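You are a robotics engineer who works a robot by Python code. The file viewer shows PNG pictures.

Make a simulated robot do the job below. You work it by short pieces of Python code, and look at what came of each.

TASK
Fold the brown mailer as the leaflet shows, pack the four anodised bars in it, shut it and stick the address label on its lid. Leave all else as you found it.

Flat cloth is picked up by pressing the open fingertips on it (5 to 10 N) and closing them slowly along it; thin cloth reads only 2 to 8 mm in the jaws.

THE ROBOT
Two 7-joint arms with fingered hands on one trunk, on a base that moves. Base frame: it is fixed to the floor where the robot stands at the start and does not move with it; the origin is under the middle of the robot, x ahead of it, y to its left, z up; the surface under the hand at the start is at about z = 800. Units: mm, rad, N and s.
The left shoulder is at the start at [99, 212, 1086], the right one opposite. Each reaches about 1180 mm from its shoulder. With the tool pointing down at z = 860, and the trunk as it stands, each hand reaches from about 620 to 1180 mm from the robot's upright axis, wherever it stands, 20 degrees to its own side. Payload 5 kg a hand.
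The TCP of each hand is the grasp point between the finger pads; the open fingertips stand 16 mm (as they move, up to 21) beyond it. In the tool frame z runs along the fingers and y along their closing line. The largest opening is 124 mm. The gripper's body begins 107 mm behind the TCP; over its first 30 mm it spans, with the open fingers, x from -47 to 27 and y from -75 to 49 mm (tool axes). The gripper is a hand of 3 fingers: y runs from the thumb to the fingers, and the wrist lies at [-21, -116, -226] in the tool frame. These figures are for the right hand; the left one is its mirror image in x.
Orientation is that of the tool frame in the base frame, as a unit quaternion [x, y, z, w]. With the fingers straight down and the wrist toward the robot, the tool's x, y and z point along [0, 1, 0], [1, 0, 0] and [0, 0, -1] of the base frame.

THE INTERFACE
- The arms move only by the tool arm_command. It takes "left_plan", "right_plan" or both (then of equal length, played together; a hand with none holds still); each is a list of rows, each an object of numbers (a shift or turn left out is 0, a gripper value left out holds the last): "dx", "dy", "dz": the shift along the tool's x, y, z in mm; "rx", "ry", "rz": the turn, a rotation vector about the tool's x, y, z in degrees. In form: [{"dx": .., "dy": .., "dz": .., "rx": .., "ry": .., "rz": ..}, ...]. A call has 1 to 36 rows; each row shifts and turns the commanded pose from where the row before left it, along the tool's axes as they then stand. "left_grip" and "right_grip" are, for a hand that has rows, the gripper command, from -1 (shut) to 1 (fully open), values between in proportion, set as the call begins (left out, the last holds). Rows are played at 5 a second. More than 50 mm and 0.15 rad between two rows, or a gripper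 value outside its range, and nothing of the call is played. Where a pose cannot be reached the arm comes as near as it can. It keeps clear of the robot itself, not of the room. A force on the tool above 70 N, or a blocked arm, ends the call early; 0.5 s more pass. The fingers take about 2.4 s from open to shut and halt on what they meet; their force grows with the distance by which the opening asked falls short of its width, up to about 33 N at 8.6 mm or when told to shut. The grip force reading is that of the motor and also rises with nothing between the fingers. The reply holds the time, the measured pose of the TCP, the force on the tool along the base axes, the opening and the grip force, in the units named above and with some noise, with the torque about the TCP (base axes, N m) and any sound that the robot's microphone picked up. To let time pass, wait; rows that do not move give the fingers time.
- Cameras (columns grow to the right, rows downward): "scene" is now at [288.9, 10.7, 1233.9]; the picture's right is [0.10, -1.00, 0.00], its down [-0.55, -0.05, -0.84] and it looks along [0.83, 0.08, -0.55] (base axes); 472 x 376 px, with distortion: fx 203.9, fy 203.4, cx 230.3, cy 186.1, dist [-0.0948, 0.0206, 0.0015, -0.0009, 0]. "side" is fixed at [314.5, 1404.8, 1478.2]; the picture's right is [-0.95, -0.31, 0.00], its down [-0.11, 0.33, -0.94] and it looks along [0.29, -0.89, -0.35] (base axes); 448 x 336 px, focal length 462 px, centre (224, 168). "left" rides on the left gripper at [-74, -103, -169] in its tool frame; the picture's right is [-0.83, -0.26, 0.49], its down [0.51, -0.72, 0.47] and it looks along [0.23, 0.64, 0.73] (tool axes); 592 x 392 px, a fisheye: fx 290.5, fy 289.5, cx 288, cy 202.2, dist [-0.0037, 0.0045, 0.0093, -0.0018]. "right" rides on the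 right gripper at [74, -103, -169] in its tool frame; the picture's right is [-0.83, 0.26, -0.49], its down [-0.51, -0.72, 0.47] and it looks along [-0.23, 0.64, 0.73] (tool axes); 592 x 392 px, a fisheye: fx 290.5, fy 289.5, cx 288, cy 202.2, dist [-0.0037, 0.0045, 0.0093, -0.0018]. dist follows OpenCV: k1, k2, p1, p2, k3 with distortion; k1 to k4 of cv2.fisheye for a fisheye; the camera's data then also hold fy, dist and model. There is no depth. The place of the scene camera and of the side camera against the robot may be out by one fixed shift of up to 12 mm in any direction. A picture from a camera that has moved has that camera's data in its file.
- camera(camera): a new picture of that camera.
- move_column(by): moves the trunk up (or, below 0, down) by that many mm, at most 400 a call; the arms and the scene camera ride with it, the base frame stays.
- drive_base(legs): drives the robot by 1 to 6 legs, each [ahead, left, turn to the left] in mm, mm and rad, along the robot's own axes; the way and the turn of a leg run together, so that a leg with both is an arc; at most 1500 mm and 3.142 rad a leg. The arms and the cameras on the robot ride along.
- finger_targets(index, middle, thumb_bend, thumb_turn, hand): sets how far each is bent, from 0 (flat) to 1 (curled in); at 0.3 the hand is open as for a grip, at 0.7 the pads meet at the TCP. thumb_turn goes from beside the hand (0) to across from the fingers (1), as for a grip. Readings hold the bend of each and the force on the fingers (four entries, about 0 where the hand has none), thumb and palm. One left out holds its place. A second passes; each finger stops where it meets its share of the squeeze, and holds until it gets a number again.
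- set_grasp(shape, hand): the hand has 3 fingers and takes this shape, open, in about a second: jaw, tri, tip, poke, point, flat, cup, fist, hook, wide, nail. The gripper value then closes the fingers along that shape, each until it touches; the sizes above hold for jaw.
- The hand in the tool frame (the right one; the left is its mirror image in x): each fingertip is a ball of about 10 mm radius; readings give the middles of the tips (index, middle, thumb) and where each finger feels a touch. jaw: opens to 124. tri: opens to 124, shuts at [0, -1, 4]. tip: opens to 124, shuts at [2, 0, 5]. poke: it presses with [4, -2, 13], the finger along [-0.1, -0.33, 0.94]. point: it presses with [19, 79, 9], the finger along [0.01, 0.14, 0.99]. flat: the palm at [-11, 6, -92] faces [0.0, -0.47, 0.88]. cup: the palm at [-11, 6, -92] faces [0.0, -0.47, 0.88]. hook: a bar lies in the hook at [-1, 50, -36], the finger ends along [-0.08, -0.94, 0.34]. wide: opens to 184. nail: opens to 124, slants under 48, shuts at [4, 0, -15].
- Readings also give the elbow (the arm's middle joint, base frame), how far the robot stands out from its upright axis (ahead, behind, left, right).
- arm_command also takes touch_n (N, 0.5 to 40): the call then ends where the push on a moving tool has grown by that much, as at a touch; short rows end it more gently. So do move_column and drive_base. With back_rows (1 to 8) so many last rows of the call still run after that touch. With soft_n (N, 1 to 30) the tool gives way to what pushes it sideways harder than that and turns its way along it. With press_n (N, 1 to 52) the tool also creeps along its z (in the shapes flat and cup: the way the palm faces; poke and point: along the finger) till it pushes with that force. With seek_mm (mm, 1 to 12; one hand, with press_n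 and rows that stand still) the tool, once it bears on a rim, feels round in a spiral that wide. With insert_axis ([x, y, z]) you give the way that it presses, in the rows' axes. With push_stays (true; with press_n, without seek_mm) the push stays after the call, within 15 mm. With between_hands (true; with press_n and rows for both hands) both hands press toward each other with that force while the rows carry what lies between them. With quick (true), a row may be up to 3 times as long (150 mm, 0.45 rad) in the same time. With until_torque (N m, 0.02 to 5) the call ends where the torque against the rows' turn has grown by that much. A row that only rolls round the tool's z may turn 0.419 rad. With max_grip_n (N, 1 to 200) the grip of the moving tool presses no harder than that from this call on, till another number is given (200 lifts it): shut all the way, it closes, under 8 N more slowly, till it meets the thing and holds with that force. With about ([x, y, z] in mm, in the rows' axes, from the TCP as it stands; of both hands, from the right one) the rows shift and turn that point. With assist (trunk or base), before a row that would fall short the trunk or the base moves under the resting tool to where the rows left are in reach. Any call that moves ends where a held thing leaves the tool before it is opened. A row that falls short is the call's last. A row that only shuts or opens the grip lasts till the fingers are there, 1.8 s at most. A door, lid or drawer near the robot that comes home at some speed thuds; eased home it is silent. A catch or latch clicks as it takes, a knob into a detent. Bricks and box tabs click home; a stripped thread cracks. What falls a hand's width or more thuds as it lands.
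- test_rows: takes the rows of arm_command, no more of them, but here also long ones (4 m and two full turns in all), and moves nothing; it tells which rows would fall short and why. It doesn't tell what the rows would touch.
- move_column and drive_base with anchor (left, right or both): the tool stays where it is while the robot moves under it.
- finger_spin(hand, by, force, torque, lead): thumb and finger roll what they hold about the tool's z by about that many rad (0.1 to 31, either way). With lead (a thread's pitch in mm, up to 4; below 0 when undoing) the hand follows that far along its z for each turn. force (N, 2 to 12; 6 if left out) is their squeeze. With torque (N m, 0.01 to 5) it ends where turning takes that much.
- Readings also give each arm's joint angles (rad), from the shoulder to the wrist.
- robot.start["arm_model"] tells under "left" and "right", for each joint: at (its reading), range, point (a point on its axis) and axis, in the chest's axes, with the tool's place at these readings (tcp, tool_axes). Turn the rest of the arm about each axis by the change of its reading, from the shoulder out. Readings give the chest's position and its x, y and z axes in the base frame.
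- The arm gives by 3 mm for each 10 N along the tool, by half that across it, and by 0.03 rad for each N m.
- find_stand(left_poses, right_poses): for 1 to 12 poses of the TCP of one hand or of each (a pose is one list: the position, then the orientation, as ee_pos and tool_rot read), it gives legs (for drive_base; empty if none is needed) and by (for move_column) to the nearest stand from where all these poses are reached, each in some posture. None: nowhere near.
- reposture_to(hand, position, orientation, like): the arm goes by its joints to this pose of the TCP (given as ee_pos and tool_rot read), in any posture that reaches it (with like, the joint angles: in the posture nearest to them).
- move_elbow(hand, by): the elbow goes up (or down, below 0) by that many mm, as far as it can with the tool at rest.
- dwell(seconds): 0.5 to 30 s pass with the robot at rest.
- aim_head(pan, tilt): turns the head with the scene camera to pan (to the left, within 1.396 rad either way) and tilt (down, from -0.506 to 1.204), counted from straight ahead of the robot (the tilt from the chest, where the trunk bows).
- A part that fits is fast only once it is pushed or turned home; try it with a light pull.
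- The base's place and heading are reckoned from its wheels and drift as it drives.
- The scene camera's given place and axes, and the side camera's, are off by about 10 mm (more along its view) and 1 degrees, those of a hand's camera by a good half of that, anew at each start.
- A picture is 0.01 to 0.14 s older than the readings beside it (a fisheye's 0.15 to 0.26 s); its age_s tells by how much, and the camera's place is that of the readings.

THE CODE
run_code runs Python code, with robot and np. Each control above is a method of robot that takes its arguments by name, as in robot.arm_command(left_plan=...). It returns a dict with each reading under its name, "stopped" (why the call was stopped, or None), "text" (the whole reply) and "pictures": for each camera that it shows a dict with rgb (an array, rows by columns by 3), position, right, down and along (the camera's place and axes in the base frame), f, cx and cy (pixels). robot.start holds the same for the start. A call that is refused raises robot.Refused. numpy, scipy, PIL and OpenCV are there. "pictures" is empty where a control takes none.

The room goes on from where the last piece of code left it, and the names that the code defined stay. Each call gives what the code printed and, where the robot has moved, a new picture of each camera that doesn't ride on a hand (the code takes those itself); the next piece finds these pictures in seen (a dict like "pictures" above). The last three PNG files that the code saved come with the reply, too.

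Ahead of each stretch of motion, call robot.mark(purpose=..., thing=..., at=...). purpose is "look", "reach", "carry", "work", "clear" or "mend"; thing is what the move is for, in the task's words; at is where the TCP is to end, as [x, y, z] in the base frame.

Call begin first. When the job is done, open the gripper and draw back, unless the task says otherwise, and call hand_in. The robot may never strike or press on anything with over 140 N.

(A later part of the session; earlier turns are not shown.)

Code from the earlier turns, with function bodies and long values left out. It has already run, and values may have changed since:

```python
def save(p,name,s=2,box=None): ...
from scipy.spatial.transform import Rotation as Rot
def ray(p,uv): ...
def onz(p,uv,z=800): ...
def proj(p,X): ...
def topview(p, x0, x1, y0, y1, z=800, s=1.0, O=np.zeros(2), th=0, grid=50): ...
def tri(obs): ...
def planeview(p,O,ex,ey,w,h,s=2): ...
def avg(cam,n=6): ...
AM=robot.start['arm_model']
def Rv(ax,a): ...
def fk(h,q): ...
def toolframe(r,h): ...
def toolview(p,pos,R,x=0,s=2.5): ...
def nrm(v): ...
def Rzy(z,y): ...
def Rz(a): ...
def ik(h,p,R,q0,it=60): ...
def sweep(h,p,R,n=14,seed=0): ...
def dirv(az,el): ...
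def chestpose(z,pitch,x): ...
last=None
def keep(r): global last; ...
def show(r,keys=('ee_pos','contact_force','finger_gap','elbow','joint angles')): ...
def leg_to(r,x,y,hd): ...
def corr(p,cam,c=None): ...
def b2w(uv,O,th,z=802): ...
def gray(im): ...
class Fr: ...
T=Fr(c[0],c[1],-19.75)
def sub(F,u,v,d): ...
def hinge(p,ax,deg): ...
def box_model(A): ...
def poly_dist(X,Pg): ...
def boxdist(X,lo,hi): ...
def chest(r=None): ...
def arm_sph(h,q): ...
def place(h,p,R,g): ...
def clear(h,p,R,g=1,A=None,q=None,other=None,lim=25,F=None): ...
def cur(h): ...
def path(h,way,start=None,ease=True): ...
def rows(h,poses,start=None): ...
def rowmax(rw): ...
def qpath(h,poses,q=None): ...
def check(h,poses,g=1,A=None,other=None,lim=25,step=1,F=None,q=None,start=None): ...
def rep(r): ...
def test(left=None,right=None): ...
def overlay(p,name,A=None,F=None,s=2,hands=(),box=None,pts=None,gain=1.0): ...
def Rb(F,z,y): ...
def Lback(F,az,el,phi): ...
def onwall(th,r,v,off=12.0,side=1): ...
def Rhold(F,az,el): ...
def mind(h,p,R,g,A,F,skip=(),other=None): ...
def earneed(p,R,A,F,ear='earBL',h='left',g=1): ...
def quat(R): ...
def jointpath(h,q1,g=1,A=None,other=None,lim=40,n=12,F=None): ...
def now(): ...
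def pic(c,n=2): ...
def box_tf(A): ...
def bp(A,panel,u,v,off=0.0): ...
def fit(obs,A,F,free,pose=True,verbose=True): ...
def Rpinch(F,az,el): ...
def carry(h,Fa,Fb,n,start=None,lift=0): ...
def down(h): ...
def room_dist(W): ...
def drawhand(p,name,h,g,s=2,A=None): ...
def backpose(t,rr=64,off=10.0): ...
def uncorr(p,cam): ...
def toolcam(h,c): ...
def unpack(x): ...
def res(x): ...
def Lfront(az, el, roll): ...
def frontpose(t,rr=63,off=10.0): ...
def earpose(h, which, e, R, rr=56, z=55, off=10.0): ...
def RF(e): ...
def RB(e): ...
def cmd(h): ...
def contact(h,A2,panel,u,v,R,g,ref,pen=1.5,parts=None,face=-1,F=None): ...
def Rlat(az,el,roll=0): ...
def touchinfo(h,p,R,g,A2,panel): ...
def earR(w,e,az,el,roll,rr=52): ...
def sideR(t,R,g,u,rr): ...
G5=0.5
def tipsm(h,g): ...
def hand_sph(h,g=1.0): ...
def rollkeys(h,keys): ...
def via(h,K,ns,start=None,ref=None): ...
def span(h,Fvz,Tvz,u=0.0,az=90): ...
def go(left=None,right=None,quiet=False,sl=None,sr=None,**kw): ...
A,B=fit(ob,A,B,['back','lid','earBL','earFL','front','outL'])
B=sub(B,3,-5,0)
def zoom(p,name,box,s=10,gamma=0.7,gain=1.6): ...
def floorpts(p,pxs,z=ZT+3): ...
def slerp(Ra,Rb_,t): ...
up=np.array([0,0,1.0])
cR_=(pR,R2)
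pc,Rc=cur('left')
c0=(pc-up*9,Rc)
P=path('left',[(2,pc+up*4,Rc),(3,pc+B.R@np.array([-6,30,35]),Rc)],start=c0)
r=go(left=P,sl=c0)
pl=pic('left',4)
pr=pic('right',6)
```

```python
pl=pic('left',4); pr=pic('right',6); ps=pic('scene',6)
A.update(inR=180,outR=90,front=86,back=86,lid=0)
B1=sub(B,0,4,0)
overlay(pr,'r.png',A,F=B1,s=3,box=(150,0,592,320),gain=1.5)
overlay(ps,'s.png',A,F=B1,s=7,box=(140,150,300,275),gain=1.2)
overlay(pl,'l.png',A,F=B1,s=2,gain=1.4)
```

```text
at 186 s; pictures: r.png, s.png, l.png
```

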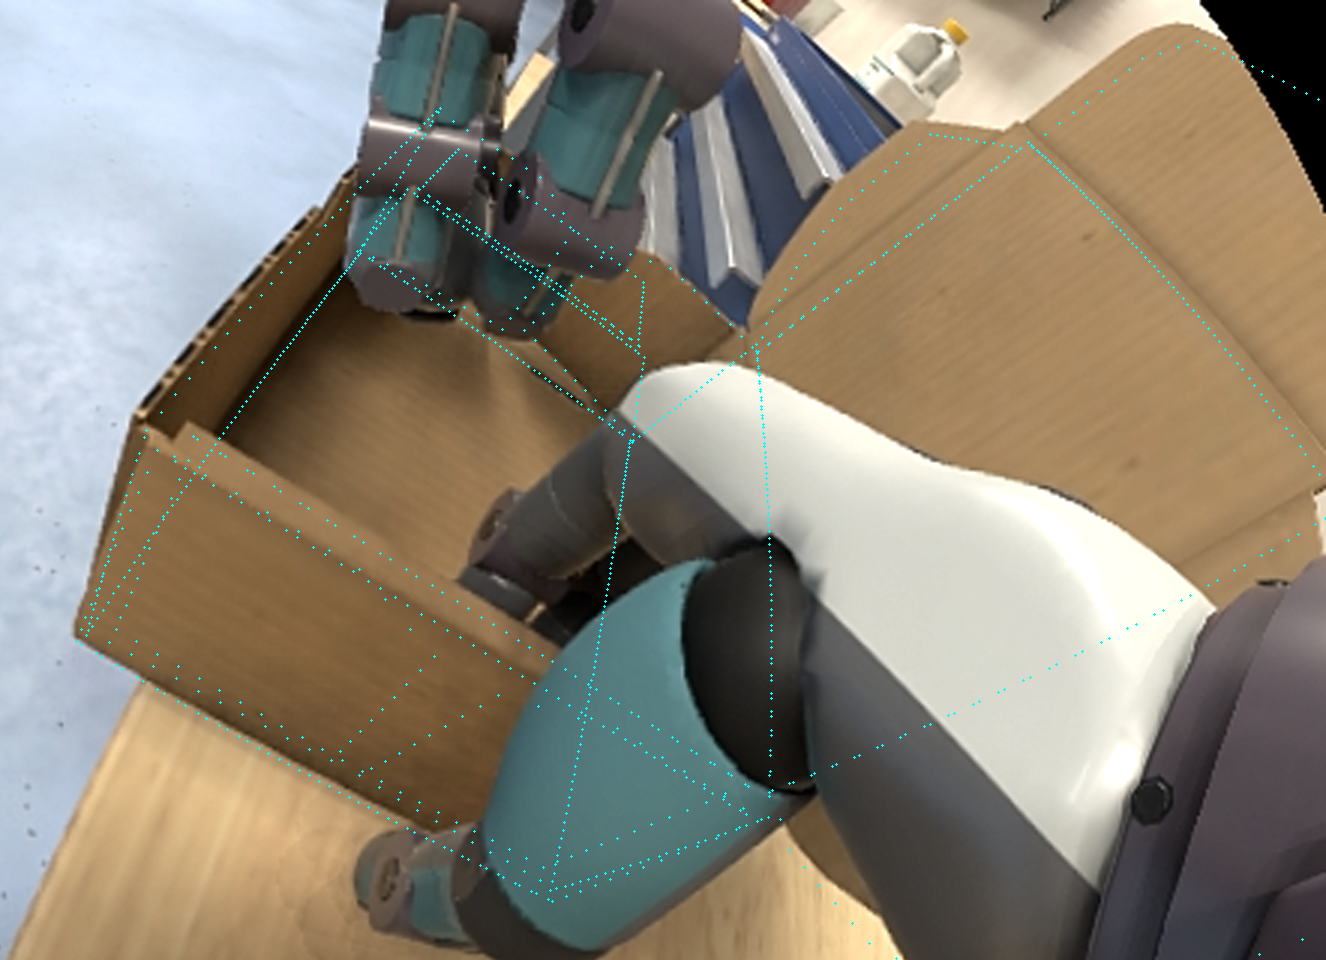

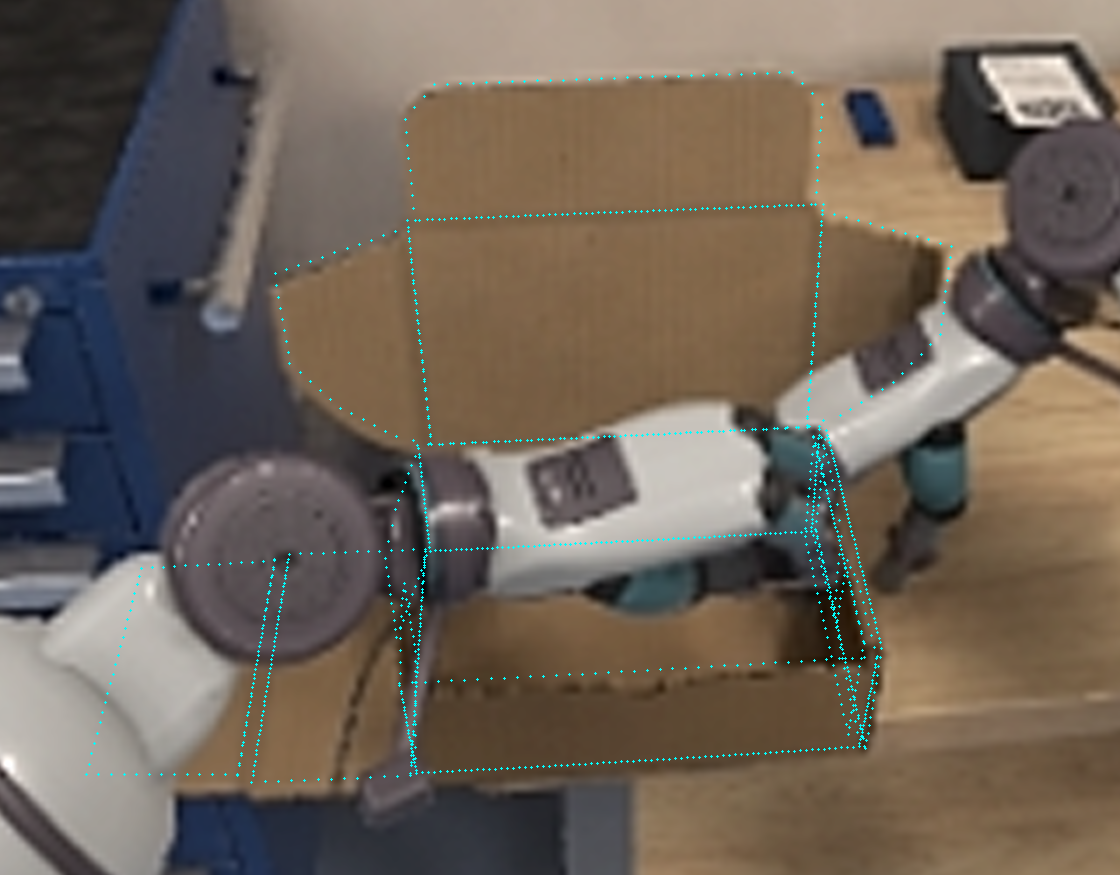

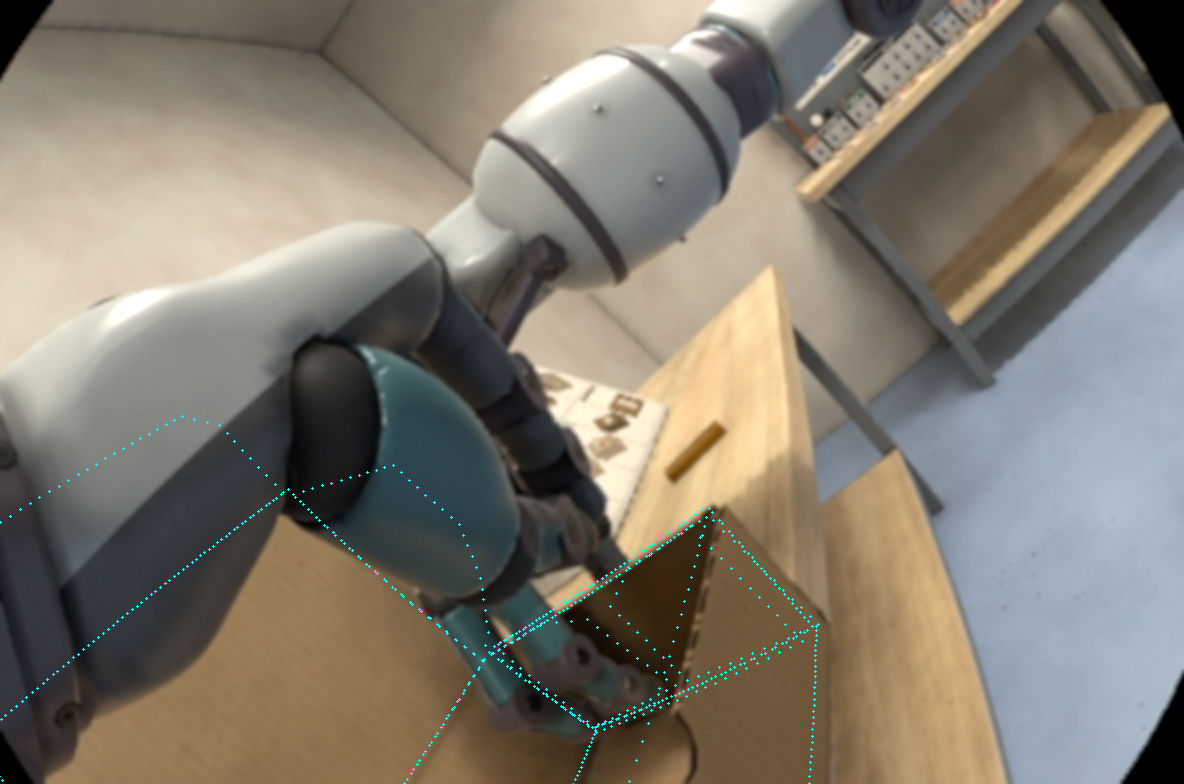

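```python
z3=lambda x,y:(150+x/3-.5,y/3-.5); z7=lambda x,y:(140+x/7-.5,150+y/7-.5)
obs=[(pr,'floor',-79,-120,z3(77,635)),(pr,'back',159,113,z3(745,332)),(pr,'lid',307,106,z3(1025,124)),(pr,'front',-159,-115.5,z3(140,413)),
(ps,'floor',-79,-120,z7(866,750)),(ps,'front',-159,-115.5,z7(878,660)),(ps,'lid',307,108,z7(408,226)),(ps,'lid',307,-108,z7(818,210)),(ps,'outL',-79,200,z7(255,797)),(ps,'dustL',278,180,z7(273,283)),(ps,'dustR',278,-180,z7(943,250))]
A2,B2=fit(obs,A,B1,['front','back','lid'])
print(np.round(B.l(B2.o),1),B2.deg-B.deg)
print(G5, np.round(tipsm('left',G5),1))
```

```text
Fr(692.9,229.0,-20.88) in T [ 62.2 -83.1] -1.1 {'front': np.float64(84.4), 'back': np.float64(89.2), 'lid': np.float64(-3.5)} res [0.3 0.3 3.1 0.5 0.4 0.8 1.4 0.2 1.9 1.1 0.5]
[-1.8  7.5  0. ] 0.40501385740384777
0.5 [[ -8.5  40.5   7.8]
 [ 16.   40.5   7.8]
 [ -0.  -41.5   6. ]]
at 186 s; pictures: none, as the robot has not moved
```

```python
Bold=B; B=B2; A.update(A2); A.update(back=87,lid=-1)
keys=[(0,0,'out',0,62,-85,4,0),(22,0,'out',0,68,-85,10,0),(46,0,'out',0,72,-85,22,0),(70,8,'in',0,12,-87,38,0),(88,22,'in',0,38,-90,50,0)]
K,As=rollkeys('left',keys)
sp=[((-78,124),(-145,83)),((-64,97),(-132,66)),((-58,74),(-132,50))]
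for F_,T_ in sp:
    p_,R_,g_=span('left',F_,T_,u=0); print(np.round(B.l(p_)),round(g_,1),np.round(B.R.T@R_[:,2],2))
    for ti in range(30,180,2):
        A3={**A,'outL':90,'inL':ti,'earFL':90,'earBL':90}
        d=poly_dist(B.l(tipsm('left',g_/124)@R_.T+p_)[:2],box_model(A3)['inL']).min()
        loc=(np.linalg.inv(box_tf(A3)['inL'])@np.r_[B.l(tipsm('left',g_/124)[0]@R_.T+p_),1])[:3]
        if loc[2]<1.5-10: print('   ti',ti,'r',round(loc[1]-208)); break
q=np.array(last['left_joint angles'])
pc,Rc=cur('left')
Pq=path('left',[(8,B.w([-60,200,150]),Rlat(-75,30,8)),(8,B.w([-130,250,-40]),Rlat(-85,6,0)),(6,K[0][0],K[0][1])]+[(4,k[0],k[1]) for k in K[1:]])
qs=qpath('left',Pq)
for i in range(0,len(qs),2): print(i,np.round(qs[i][0],2),round(qs[i][1],1),np.round(T.l(arm_sph('left',qs[i][0])[7,:3])))
```

```text
(0, 0) [[-24, 178, -25], [0, 181, -25], [-17, 187, -107]] (np.str_('idx'), [-28.0, 205.0, -9.0]) ['outL:idx:-2', 'stripL:idx:-4', 'inL:idx:-11']
(22, 0) [[-24, 186, 10], [0, 188, 10], [-17, 203, -71]] (np.str_('idx'), [-26.0, 204.0, -9.0]) ['outL:idx:-2', 'stripL:idx:-3', 'inL:idx:-6']
(46, 0) [[-12, 176, 45], [12, 179, 45], [-7, 209, -31]] (np.str_('idx'), [-13.0, 200.0, -8.0]) ['outL:idx:-2', 'stripL:idx:-4', 'inL:idx:-5']
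(70, 8) [[-12, 160, 95], [12, 161, 95], [-6, 212, 32]] (np.str_('idx_tip'), [-12.0, 220.0, -8.0]) ['stripL:idx_tip:4', 'inL:idx_tip:-2']
(88, 22) [[-12, 116, 130], [12, 116, 130], [-4, 179, 78]] (np.str_('mid_tip'), [12.0, 246.0, -8.0]) ['inL:mid_tip:-2']
[ -2. 113. 108.] 58.0 [-0.   -0.52 -0.85]
   ti 64 r 48
[-2. 99. 86.] 54.2 [-0.   -0.41 -0.91]
   ti 96 r 49
[-2. 96. 67.] 57.3 [ 0.   -0.31 -0.95]
   ti 118 r 56
0 [ 0.9   0.55 -0.71  1.83  1.55 -0.59 -1.01] 0.3 [-352.  395.  126.]
2 [ 0.83  0.62 -0.59  1.82  1.81 -0.67 -1.23] 0.0 [-381.  430.  129.]
4 [ 0.72  0.67 -0.4   1.76  2.1  -0.85 -1.45] 0.0 [-419.  461.  131.]
6 [ 0.66  0.7  -0.25  1.66  2.3  -1.04 -1.57] 0.0 [-441.  477.  133.]
8 [ 0.62  0.68 -0.19  1.59  2.41 -1.16 -1.63] 0.0 [-454.  473.  124.]
10 [ 0.57  0.62 -0.16  1.45  2.51 -1.32 -1.74] 0.0 [-471.  450.  101.]
12 [ 0.56  0.54 -0.16  1.25  2.58 -1.51 -1.84] 0.0 [-474.  418.   80.]
14 [ 0.6   0.47 -0.18  1.04  2.61 -1.69 -1.92] 0.0 [-460.  389.   69.]
16 [ 0.65  0.44 -0.2   0.92  2.61 -1.76 -1.95] 0.0 [-439.  372.   69.]
18 [ 0.8   0.37 -0.24  0.69  2.57 -1.82 -2.  ] 0.1 [-375.  334.   83.]
20 [ 1.1   0.26 -0.31  0.16  2.49 -2.   -2.15] 0.6 [-264.  271.  148.]
22 [ 1.14  0.25 -0.28  0.09  2.44 -2.01 -2.17] 3.6 [-250.  265.  161.]
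24 [ 1.17  0.29 -0.74  0.12  2.86 -2.01 -2.16] 11.6 [-247.  270.  166.]
26 [ 1.21  0.3  -0.8   0.12  2.86 -2.01 -2.14] 25.7 [-237.  273.  178.]
28 [ 1.28  0.29 -0.9   0.06  2.86 -2.01 -2.12] 39.6 [-217.  264.  200.]
30 [ 1.34  0.29 -1.01  0.03  2.86 -2.01 -2.09] 58.0 [-201.  258.  222.]
32 [ 1.42  0.29 -1.15  0.03  2.86 -2.01 -2.03] 79.4 [-185.  255.  247.]
34 [ 1.49  0.27 -1.29  0.03  2.86 -2.01 -1.97] 95.9 [-170.  244.  272.]
36 [ 1.56  0.23 -1.42  0.03  2.86 -2.01 -1.91] 109.0 [-157.  223.  296.]
at 186 s; pictures: none, as the robot has not moved
```

```python
import io,contextlib
L_=np.array(AM['left']['range'])
def quiet(f,*a,**k):
    with contextlib.redirect_stdout(io.StringIO()): return f(*a,**k)
def margin(qs,h='left'):
    Lr=np.array(AM[h]['range']); Q=np.array([q for q,e in qs]); 
    return round(np.minimum(Q-Lr[:,0],Lr[:,1]-Q).min(),2),round(max(e for q,e in qs),1),round(np.abs(np.diff(Q,axis=0)).sum(),1)
spk=[span('left',F_,T_,u=-4)[:2] for F_,T_ in sp]
for (az0,el0,ro0,u0) in [(-48,14,0,-58),(-48,14,-25,-58),(-60,12,-30,-52),(-40,18,0,-58),(-40,18,-20,-58),(-70,8,-50,-40),(-55,20,-20,-60)]:
    keys=[(0,0,'out',u0,66,az0,el0,ro0),(24,0,'out',u0,68,az0,el0+4,ro0*0.9),(48,0,'out',u0+4,72,az0-4,el0+14,ro0*0.7),(70,8,'in',-42,14,-64,42,ro0*0.3),(88,22,'in',-20,38,-78,52,0)]
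    K,As=quiet(rollkeys,'left',keys)
    Pq=path('left',[(8,B.w([-110,130,130]),Rlat(-55,32,ro0*0.5)),(8,K[0][0]+B.R@np.array([-60,40,-12]),K[0][1]),(4,K[0][0],K[0][1])]+[(4,k[0],k[1]) for k in K[1:]+spk])
    qs=qpath('left',Pq)
    print((az0,el0,ro0,u0),margin(qs),np.round(qs[19][0],2),np.round(qs[-1][0],2),[clear('left',*k,G5,a,lim=3) for k,a in zip(K[:3],As)])
```

```text
(-48, 14, 0, -58) (np.float64(0.44), np.float64(0.2), np.float64(11.9)) [ 0.34  0.19  0.1   1.37  2.39 -1.09 -2.11] [ 1.13  0.64 -0.74  1.51  1.72 -1.19 -1.07] [['outL:mid:-2', 'stripL:mid:-5', 'inL:mid:-5'], ['outL:idx:-2', 'stripL:mid:-0', 'inL:mid:-2'], ['outL:idx:-2', 'stripL:idx:-3', 'inL:idx:-4']]
(-48, 14, -25, -58) (np.float64(0.44), np.float64(0.3), np.float64(11.9)) [ 0.25  0.05  0.17  1.5   2.34 -0.86 -1.76] [ 1.1   0.62 -0.69  1.51  1.68 -1.21 -1.07] [['outL:idx:-2', 'stripL:mid:3', 'inL:mid:-2'], ['outL:idx:-2', 'stripL:idx:0', 'inL:idx:2'], ['outL:idx:-2', 'stripL:idx:-5', 'inL:idx:-6']]
(-60, 12, -30, -52) (np.float64(0.43), np.float64(0.2), np.float64(11.7)) [ 0.32  0.15  0.12  1.39  2.37 -0.98 -1.61] [ 1.09  0.61 -0.67  1.51  1.67 -1.23 -1.06] [['outL:idx:-2', 'stripL:idx:-2', 'inL:idx:-2'], ['outL:idx:-2', 'stripL:idx:-4', 'inL:idx:-4'], ['outL:idx:-2', 'stripL:idx:-4', 'inL:idx:-5']]
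(-40, 18, 0, -58) (np.float64(0.49), np.float64(0.3), np.float64(12.0)) [ 0.27  0.13  0.13  1.48  2.32 -0.92 -2.12] [ 1.13  0.65 -0.75  1.51  1.73 -1.18 -1.07] [['outL:mid:-2', 'stripL:mid:-2', 'inL:mid:-1'], ['outL:idx:-2', 'stripL:mid:0', 'inL:mid:-1'], ['outL:idx:-2', 'stripL:idx:-4', 'inL:idx:-5']]
(-40, 18, -20, -58) (np.float64(0.4), np.float64(0.2), np.float64(12.2)) [ 0.21  0.    0.18  1.58  2.28 -0.75 -1.86] [ 1.12  0.63 -0.72  1.51  1.71 -1.19 -1.07] [['outL:idx:-2', 'stripL:mid:-1', 'inL:mid:-2'], ['outL:idx:-2', 'stripL:idx:1'], ['outL:idx:-2', 'stripL:idx:-4', 'inL:idx:-7']]
(-70, 8, -50, -40) (np.float64(0.39), np.float64(0.3), np.float64(15.9)) [ 0.72  0.83 -1.1   1.42  0.8   0.88  0.93] [ 1.93  0.77 -2.02  1.51 -0.4   0.64  1.56] [['outL:idx:-2', 'stripL:idx:-5', 'inL:idx:-12'], ['outL:idx:-2', 'stripL:idx:-3', 'inL:idx:-6'], ['outL:idx:-2', 'stripL:idx:-3', 'inL:idx:-3']]
(-55, 20, -20, -60) (np.float64(0.45), np.float64(0.2), np.float64(10.9)) [ 0.27  0.21  0.08  1.51  2.3  -0.87 -1.71] [ 1.11  0.62 -0.7   1.51  1.69 -1.21 -1.07] [['outL:idx:-2', 'stripL:mid:-2', 'inL:mid:-8'], ['outL:idx:-2', 'stripL:idx:0', 'inL:mid:2'], ['outL:idx:-2', 'stripL:idx:-5', 'inL:idx:-8']]
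at 186 s; pictures: none, as the robot has not moved
```

```python
keys=[(0,0,'out',-56,64,-48,12,-20),(24,0,'out',-56,68,-48,17,-18),(48,0,'out',-52,72,-52,28,-14),(70,8,'in',-42,14,-64,42,-6),(88,22,'in',-20,38,-78,52,0)]
K,As=rollkeys('left',keys)
pre=(K[0][0]+B.R@np.array([-22,10,-12]),K[0][1])
PL=path('left',[(8,B.w([-135,110,135]),Rlat(-54,32,0)),(7,K[0][0]+B.R@np.array([-85,25,5]),Rlat(-48,14,-17)),(5,*pre)])
pc,Rc=cur('right'); Rh=Rlat(90,76,0)
ph=B.w([0,-20,3+20+6])
PR=path('right',[(2,pc+B.R@np.array([0,2,0]),Rc),(5,pc+B.R@np.array([-3,5,92]),Rc),(6,B.w([2,-30,120]),Rh),(5,ph,Rh),(2,ph,Rh)])
print(np.degrees(Rot.from_matrix(Rc.T@Rh).magnitude()))
gl=[0]*7+list(np.clip(np.arange(1,14)*6/124,0,0.5)); gr=[0.26]*7+list(np.clip(0.26-np.arange(1,14)*10/124,0,1))
check('left',PL,gl,A,other=[place('right',*x,g)[0] for x,g in zip(PR,gr)],lim=18)
check('right',PR,gr,A,lim=10)
```

```text
(0, 0) [[-72, 166, -27], [-56, 183, -35], [-99, 166, -105]] (np.str_('idx'), [-85.0, 186.0, -8.0]) ['outL:idx:-2', 'stripL:mid:-0', 'inL:mid:-4']
(24, 0) [[-72, 178, 4], [-56, 195, -3], [-102, 185, -73]] (np.str_('idx'), [-84.0, 200.0, -9.0]) ['outL:idx:-2', 'stripL:idx:0', 'inL:idx:3']
(48, 0) [[-61, 174, 43], [-43, 191, 38], [-94, 199, -28]] (np.str_('idx'), [-65.0, 207.0, -7.0]) ['outL:idx:-2', 'stripL:idx:-4', 'inL:idx:-6']
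(70, 8) [[-53, 161, 97], [-31, 173, 95], [-77, 212, 37]] (np.str_('idx'), [-54.0, 242.0, -9.0]) ['stripL:idx_tip:5', 'inL:idx:-2']
(88, 22) [[-32, 115, 130], [-8, 120, 130], [-37, 181, 81]] (np.str_('idx_tip'), [-32.0, 247.0, -8.0]) ['inL:idx_tip:-2']
13.582637710609035
left 20 rows, max (np.float64(43.3), np.float64(0.083))
   0 ['other:mid_tip:17']  
   q end [ 0.24  0.09  0.15  1.45  2.45 -0.96 -1.91] elbow [-633.  243.    8.]
right 20 rows, max (np.float64(27.2), np.float64(0.057))
   0 ['bench:thb_tip:9', 'earFR:idx_tip:9', 'earBR:mid_tip:6', 'outR:mid_tip:9', 'inR:mid_tip:1']  
   1 ['bench:thb_tip:9', 'earBR:mid_tip:7', 'outR:mid_tip:10', 'inR:mid_tip:2']  
   2 ['earBR:mid_tip:8', 'inR:mid_tip:3']  
   3 ['earBR:mid_tip:8', 'inR:mid_tip:3']  
   4 ['earBR:mid_tip:9', 'stripR:mid_tip:3', 'inR:mid_tip:3']  
   17 ['bench:thb_tip:8', 'floor:thb_tip:5']  
   18 ['bench:thb_tip:8', 'floor:thb_tip:5']  
   19 ['bench:thb_tip:8', 'floor:thb_tip:5']  
   q end [ 1.22  0.47 -0.86  1.34  1.65 -1.25 -1.15] elbow [-322. -456.  199.]
at 186 s; pictures: none, as the robot has not moved
```

```python
keys=[(0,0,'out',-48,64,-48,12,-20),(24,0,'out',-50,68,-48,17,-18),(48,0,'out',-50,72,-52,28,-14),(70,8,'in',-42,14,-64,42,-6),(88,22,'in',-20,38,-78,52,0)]
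K,As=quiet(rollkeys,'left',keys)
pre=(K[0][0]+B.R@np.array([-14,6,-14]),K[0][1])
PL=path('left',[(8,B.w([-135,110,135]),Rlat(-54,32,0)),(7,K[0][0]+B.R@np.array([-92,25,0]),Rlat(-48,14,-17)),(5,*pre)])
PR=path('right',[(2,pc+B.R@np.array([0,3,0]),Rc),(5,pc+B.R@np.array([-3,7,92]),Rc),(6,B.w([2,-30,120]),Rh),(5,ph,Rh),(2,ph-up*3,Rh)])
check('left',PL,gl,A,other=[place('right',*x,g)[0] for x,g in zip(PR,gr)],lim=12)
robot.mark(purpose='reach',thing='left side wall of the mailer',at=pre[0].tolist())
r=go(left=PL[:8],right=PR[:8],quiet=True)
plA=corr(robot.camera(camera='left')['pictures']['left'],'left')
r=go(left=PL[8:],right=PR[8:],sl=PL[7],sr=PR[7],left_grip=62/92-1,right_grip=-1,max_grip_n=200); cL_=PL[-1]
robot.mark(purpose='work',thing='floor of the mailer (held down)',at=(ph-up*6).tolist())
r=keep(robot.arm_command(right_plan=[{'dx':0}]*4,press_n=24,insert_axis=(Rh.T@-up).tolist(),push_stays=True)); rep(r)
pl=pic('left',4); pr=pic('right',4); ps=pic('scene',4)
overlay(pr,'r.png',A,s=2,gain=1.3); overlay(pl,'l.png',A,s=2,gain=1.4); overlay(ps,'s.png',A,s=7,box=(140,150,300,275),gain=1.2)
```

```text
left 20 rows, max (np.float64(45.7), np.float64(0.083))
   q end [ 0.28  0.09  0.14  1.39  2.45 -0.97 -1.92] elbow [-615.  239.    6.]
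t 191.9 stopped: None
  left tcp(B) [-91.4 181.4 -87.9] tips [[-79, 176, -49], [-63, 192, -56], [-106, 176, -127]] F [ 0.7  0.6 -0.4] ff [0.0, 0.1, 0.1, 0.0, 0.0, 0.0] gap 61.0 q [0.29, 0.09, 0.15, 1.38, 2.44, -0.98, -1.92]
  right tcp(B) [ -1.2 -19.1  27. ] tips [[-10, -14, 24], [14, -15, 25], [0, -23, 24]] F [ 0.1 -0.5  0.1] ff [0.0, 0.1, 0.0, 0.0, 0.0, 0.0] gap 0.3 q [1.22, 0.47, -0.86, 1.35, 1.65, -1.25, -1.15]
  > left joints allow a turn about the tool's z of: [1.745, -1.745]
  > right joints allow a turn about the tool's z of: [2.793, -2.094]
t 193.0 stopped: None
  left tcp(B) [-94.2 181.4 -87.5] tips [[-82, 176, -49], [-66, 192, -56], [-108, 176, -127]] F [-0.8  0.3 -0.2] ff [0.0, 0.0, 0.0, 0.1, 0.1, 0.1] gap 61.0 q [0.29, 0.09, 0.15, 1.38, 2.44, -0.98, -1.92]
  right tcp(B) [ -1.3 -19.7  17.8] tips [[-11, -14, 14], [14, -15, 16], [0, -23, 16]] F [-1.3 -3.  20.2] ff [0.0, 0.0, 0.0, 0.1, 0.0, 0.1] gap 0.3 q [1.21, 0.46, -0.85, 1.33, 1.64, -1.24, -1.18]
  > left_mean force: [-0.4, -0.12, -0.01]
  > right_mean force: [-0.81, -0.92, 6.72]
  > right_still pressing with: 24
  > right joints allow a turn about the tool's z of: [2.793, -2.094]
at 193 s; pictures: scene, side, r.png, l.png, s.png
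```

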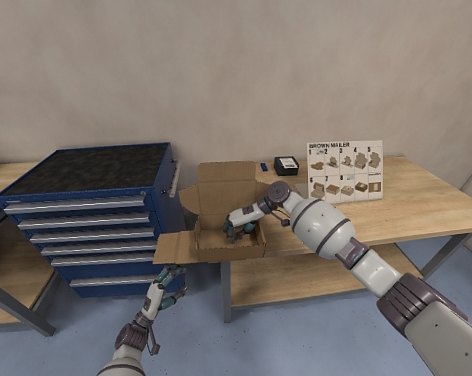

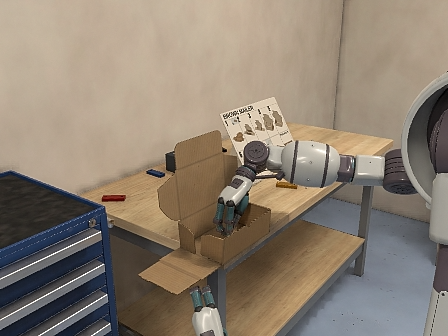

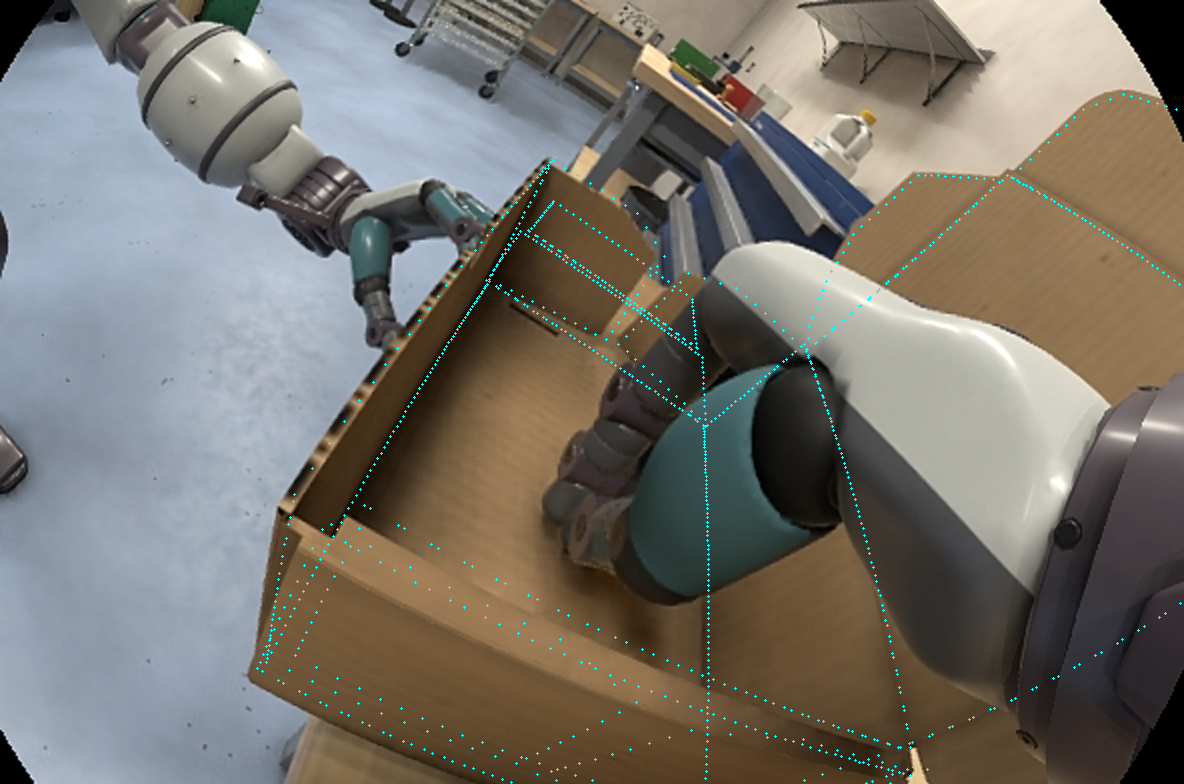

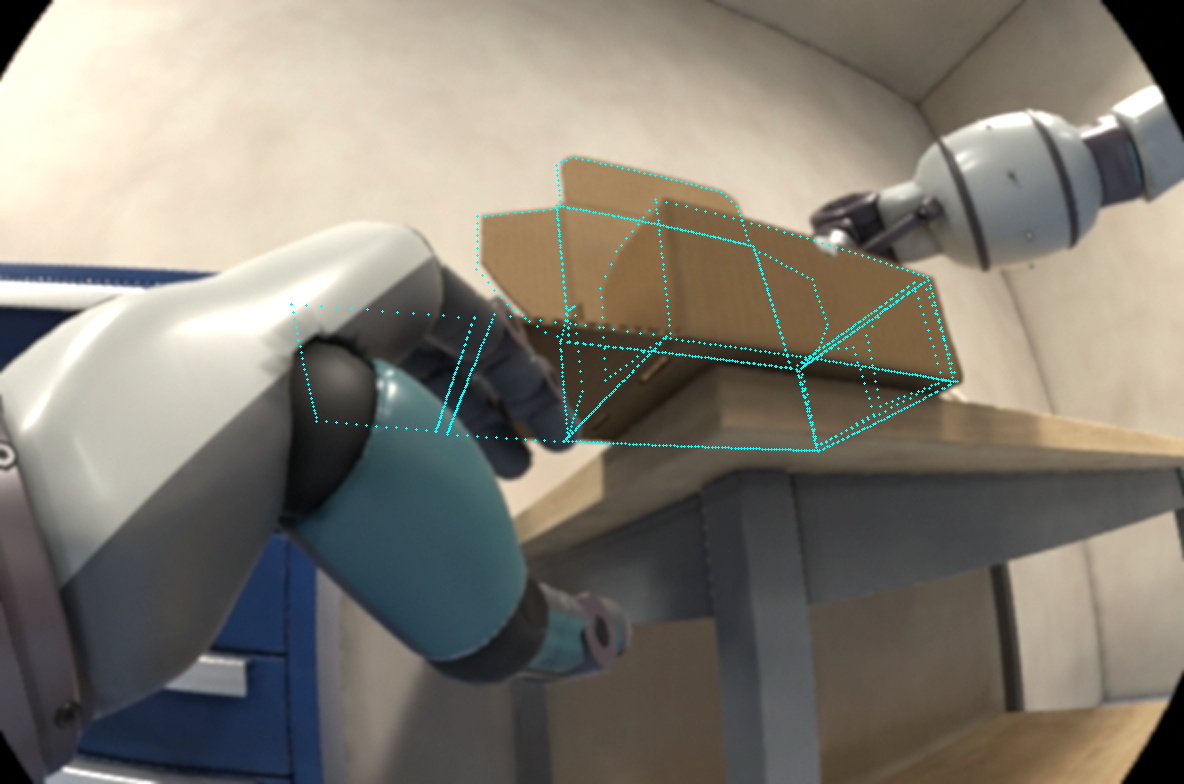

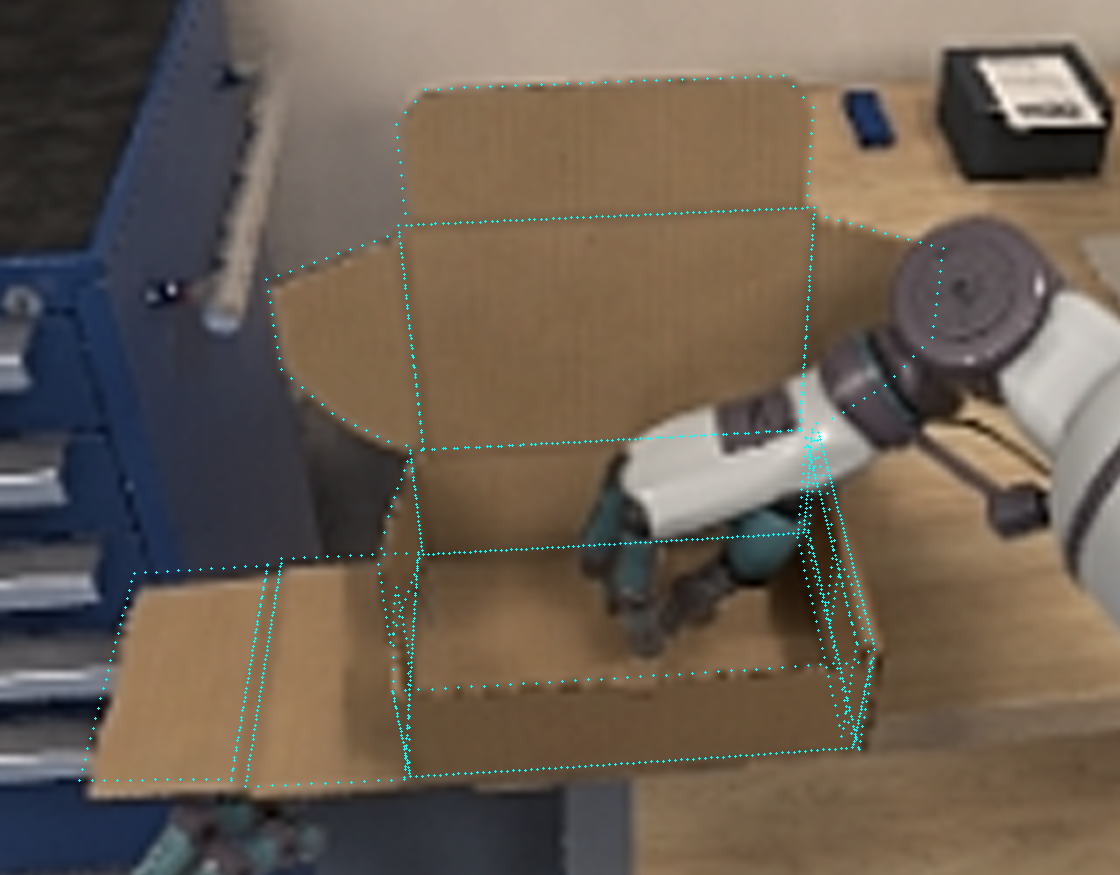

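```python
z2=lambda x,y:(x/2-.5,y/2-.5)
obs=[(pr,'floor',-79,-120,z2(249,675)),(pr,'front',-159,-116.5,z2(279,511)),(pr,'front',-159,116,z2(548,158)),(pr,'lid',307,106,z2(1012,172)),(pr,'back',159,-114,z2(912,748)),
(pl,'floor',-79,-120,z2(961,381)),(pl,'front',-159,-116.5,z2(935,277)),(pl,'front',-159,116,z2(670,198)),(pl,'floor',-79,117,z2(678,335)),
(ps,'floor',-79,-120,z7(866,750)),(ps,'front',-159,-116.5,z7(878,662)),(ps,'lid',307,108,z7(408,226)),(ps,'lid',307,-108,z7(818,210)),(ps,'dustL',278,180,z7(272,285))]
A2,B2=fit(obs,A,B,['front','back','lid'])
print(np.round(B.l(B2.o),1),B2.deg-B.deg)
overlay(pr,'r.png',A2,F=B2,s=5,box=(220,60,420,230),gain=1.6)
overlay(plA,'l.png',A2,F=B2,s=2,gain=1.4)
```

```text
Fr(690.3,228.0,-20.20) in T [ 60.  -84.9] -0.4 {'front': np.float64(84.4), 'back': np.float64(87.3), 'lid': np.float64(-1.8)} res [2.9 0.5 1.8 2.3 8.5 0.1 1.8 3.8 0.3 0.2 0.2 1.2 0.5 0.7]
[-2.1 -1.9  0. ] 0.6804987092240573
at 193 s; pictures: r.png, l.png
```

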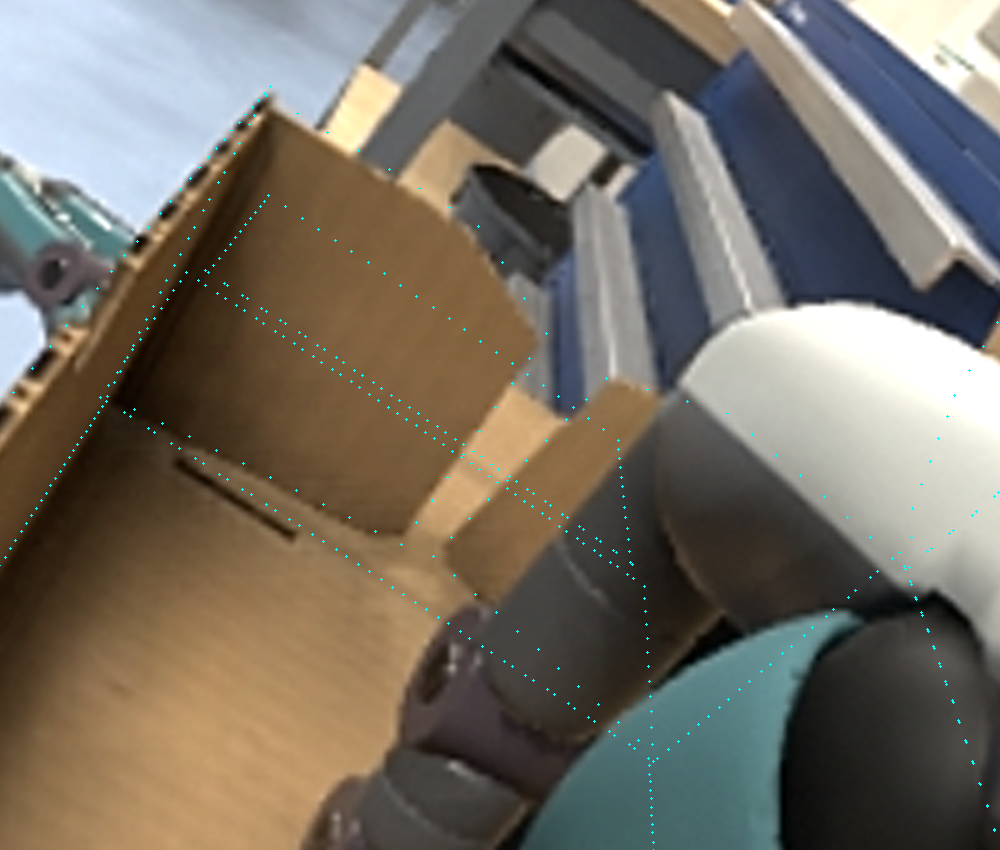

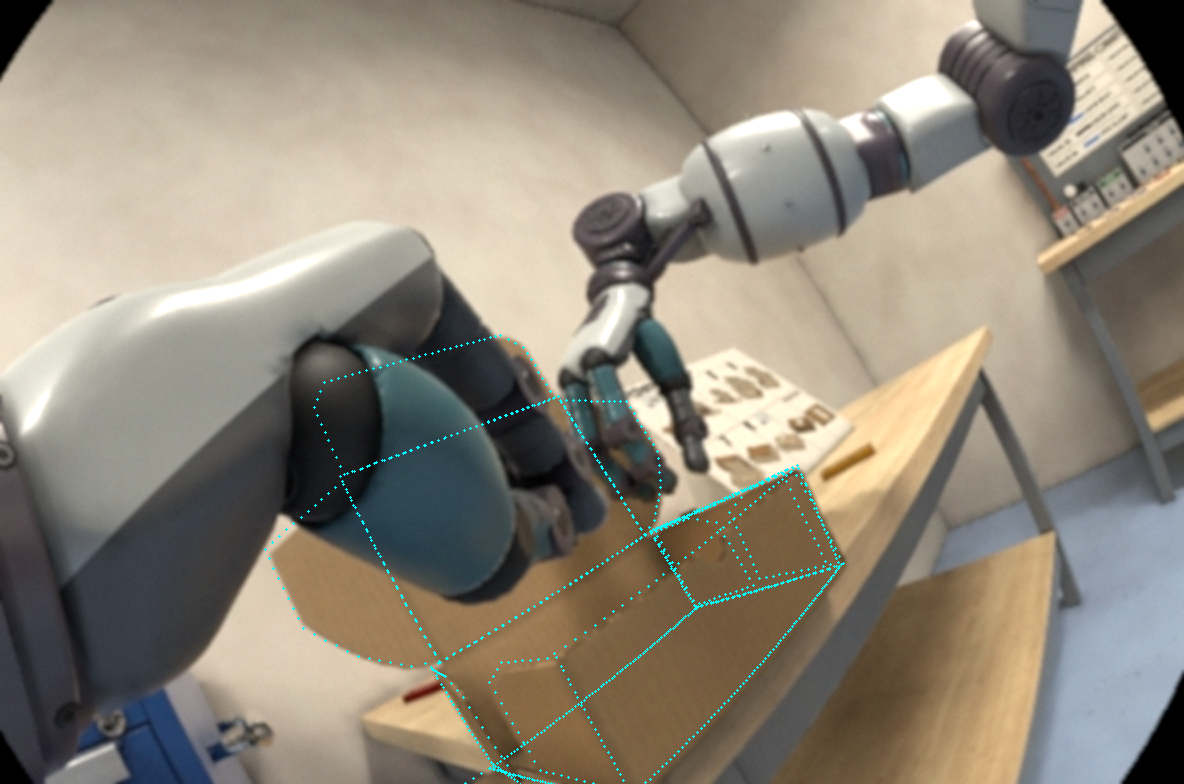

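```python
B=B2; A.update(A2); G5=42/124
keys=[(0,0,'out',-48,64,-48,12,-20),(24,0,'out',-50,68,-48,17,-18),(48,0,'out',-50,72,-52,28,-14),(70,8,'in',-42,12,-64,40,-6),(89,22,'in',-20,28,-78,48,0)]
K,As=rollkeys('left',keys)
sp=[((-92,116),(-139,76)),((-81,96),(-131,60)),((-75,72),(-131,46))]
spk=[]
for F_,T_ in sp:
    p_,R_,g_=span('left',F_,T_,u=-4); spk.append((p_,R_))
    for ti in range(30,180,2):
        A3={**A,'outL':90,'inL':ti,'earFL':90,'earBL':90}
        loc=(np.linalg.inv(box_tf(A3)['inL'])@np.r_[B.l(tipsm('left',G5)[0]@R_.T+p_),1])[:3]
        if loc[2]<1.5-10: break
    As.append(A3); print(np.round(B.l(p_)),round(g_,1),'ti',ti,'r',round(loc[1]-208),clear('left',p_,R_,G5,A3,other=place('right',*cur('right'),0)[0],lim=9),clear('left',p_,R_,G5,None,other=place('right',*cur('right'),0)[0],lim=40))
ref=tipsm('left',G5)[:2].mean(0)
PL=via('left',K+spk,[3,3,3,4,4,3,3,3],start=cL_,ref=ref)
check('left',PL,G5,None,other=place('right',*cur('right'),0)[0],lim=14,start=cL_)
```

```text
(0, 0) [[-64, 166, -40], [-48, 183, -48], [-83, 167, -100]] (np.str_('idx'), [-87.0, 200.0, -7.0]) ['outL:idx:-2', 'stripL:idx:1', 'inL:idx:4']
(24, 0) [[-66, 179, 2], [-50, 196, -6], [-87, 186, -57]] (np.str_('idx'), [-77.0, 200.0, -10.0]) ['outL:idx:-2', 'stripL:idx:-3', 'inL:idx:-3']
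(48, 0) [[-59, 175, 43], [-41, 191, 38], [-83, 195, -12]] (np.str_('idx'), [-62.0, 207.0, -7.0]) ['outL:idx:-2', 'stripL:idx:-5', 'inL:idx:-10']
(70, 8) [[-53, 161, 95], [-31, 173, 93], [-69, 199, 48]] (np.str_('idx'), [-54.0, 240.0, -9.0]) ['stripL:idx_tip:4', 'inL:idx:-2']
(89, 22) [[-32, 117, 121], [-8, 122, 121], [-34, 165, 81]] (np.str_('idx_tip'), [-32.0, 237.0, -8.0]) ['inL:idx_tip:-2']
[ -6. 118. 100.] 41.2 ti 64 r 33 ['earFL:thb_tip:7', 'outL:thb_tip:3', 'stripL:thb_tip:8', 'inL:idx_tip:-0'] []
[ -6. 108.  82.] 41.1 ti 98 r 32 ['earFL:thb_tip:-1', 'earBL:thb_tip:5', 'outL:thb_tip:-4', 'inL:mid_tip:-1'] []
[ -6. 104.  63.] 41.2 ti 130 r 40 ['earFL:thb_tip:0', 'earBL:thb_tip:5', 'outL:thb_tip:-3', 'inL:idx_tip:-0'] ['other:idx:35']
left 26 rows, max (np.float64(17.2), np.float64(0.097))
   q end [ 1.07  0.65 -0.69  1.48  1.83 -1.15 -1.17] elbow [-309.  434.  190.]
at 193 s; pictures: none, as the robot has not moved
```

```python
sp=[((-92,116),(-139,76)),((-82,96),(-132,60)),((-76,72),(-132,46))]
spk=[span('left',F_,T_,u=-4)[:2] for F_,T_ in sp]
PL=via('left',K+spk,[3,3,3,4,4,3,3,3],start=cL_,ref=ref)
robot.mark(purpose='work',thing='left side wall of the mailer',at=PL[22][0].tolist())
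r=go(left=PL[:23],sl=cL_,left_grip=43/92-1,max_grip_n=20); cL_=PL[22]
pl=pic('left',4); pr=pic('right',4)
A.update(outL=90,inL=98,earFL=90,earBL=90)
overlay(pr,'r.png',None,s=4,box=(200,20,440,240),gain=1.5); overlay(pl,'l.png',A,s=2,gain=1.4)
```

```text
t 198.0 stopped: None
  left tcp(B) [ -8.6 109.8  83.7] tips [[-17, 81, 99], [8, 82, 98], [-8, 133, 62]] F [1.6 1.1 2.9] ff [0.0, 2.6, 0.0, 0.1, 0.0, 0.0] gap 42.1 q [0.99, 0.63, -0.58, 1.46, 2.0, -1.16, -1.31]
  right tcp(B) [  0.8 -18.   17.4] tips [[-9, -12, 13], [15, -13, 16], [4, -20, 16]] F [-1.9 -5.7 21.8] ff [0.0, 0.0, 0.0, 0.0, 0.0, 0.0] gap 0.3 q [1.21, 0.46, -0.85, 1.33, 1.64, -1.24, -1.18]
  > left_touch: [-, [12.8, 28.8, 16.2], -]
  > right_still pressing with: 24
  > left joints allow a turn about the tool's z of: [2.094, -3.665]
at 198 s; pictures: scene, side, r.png, l.png
```

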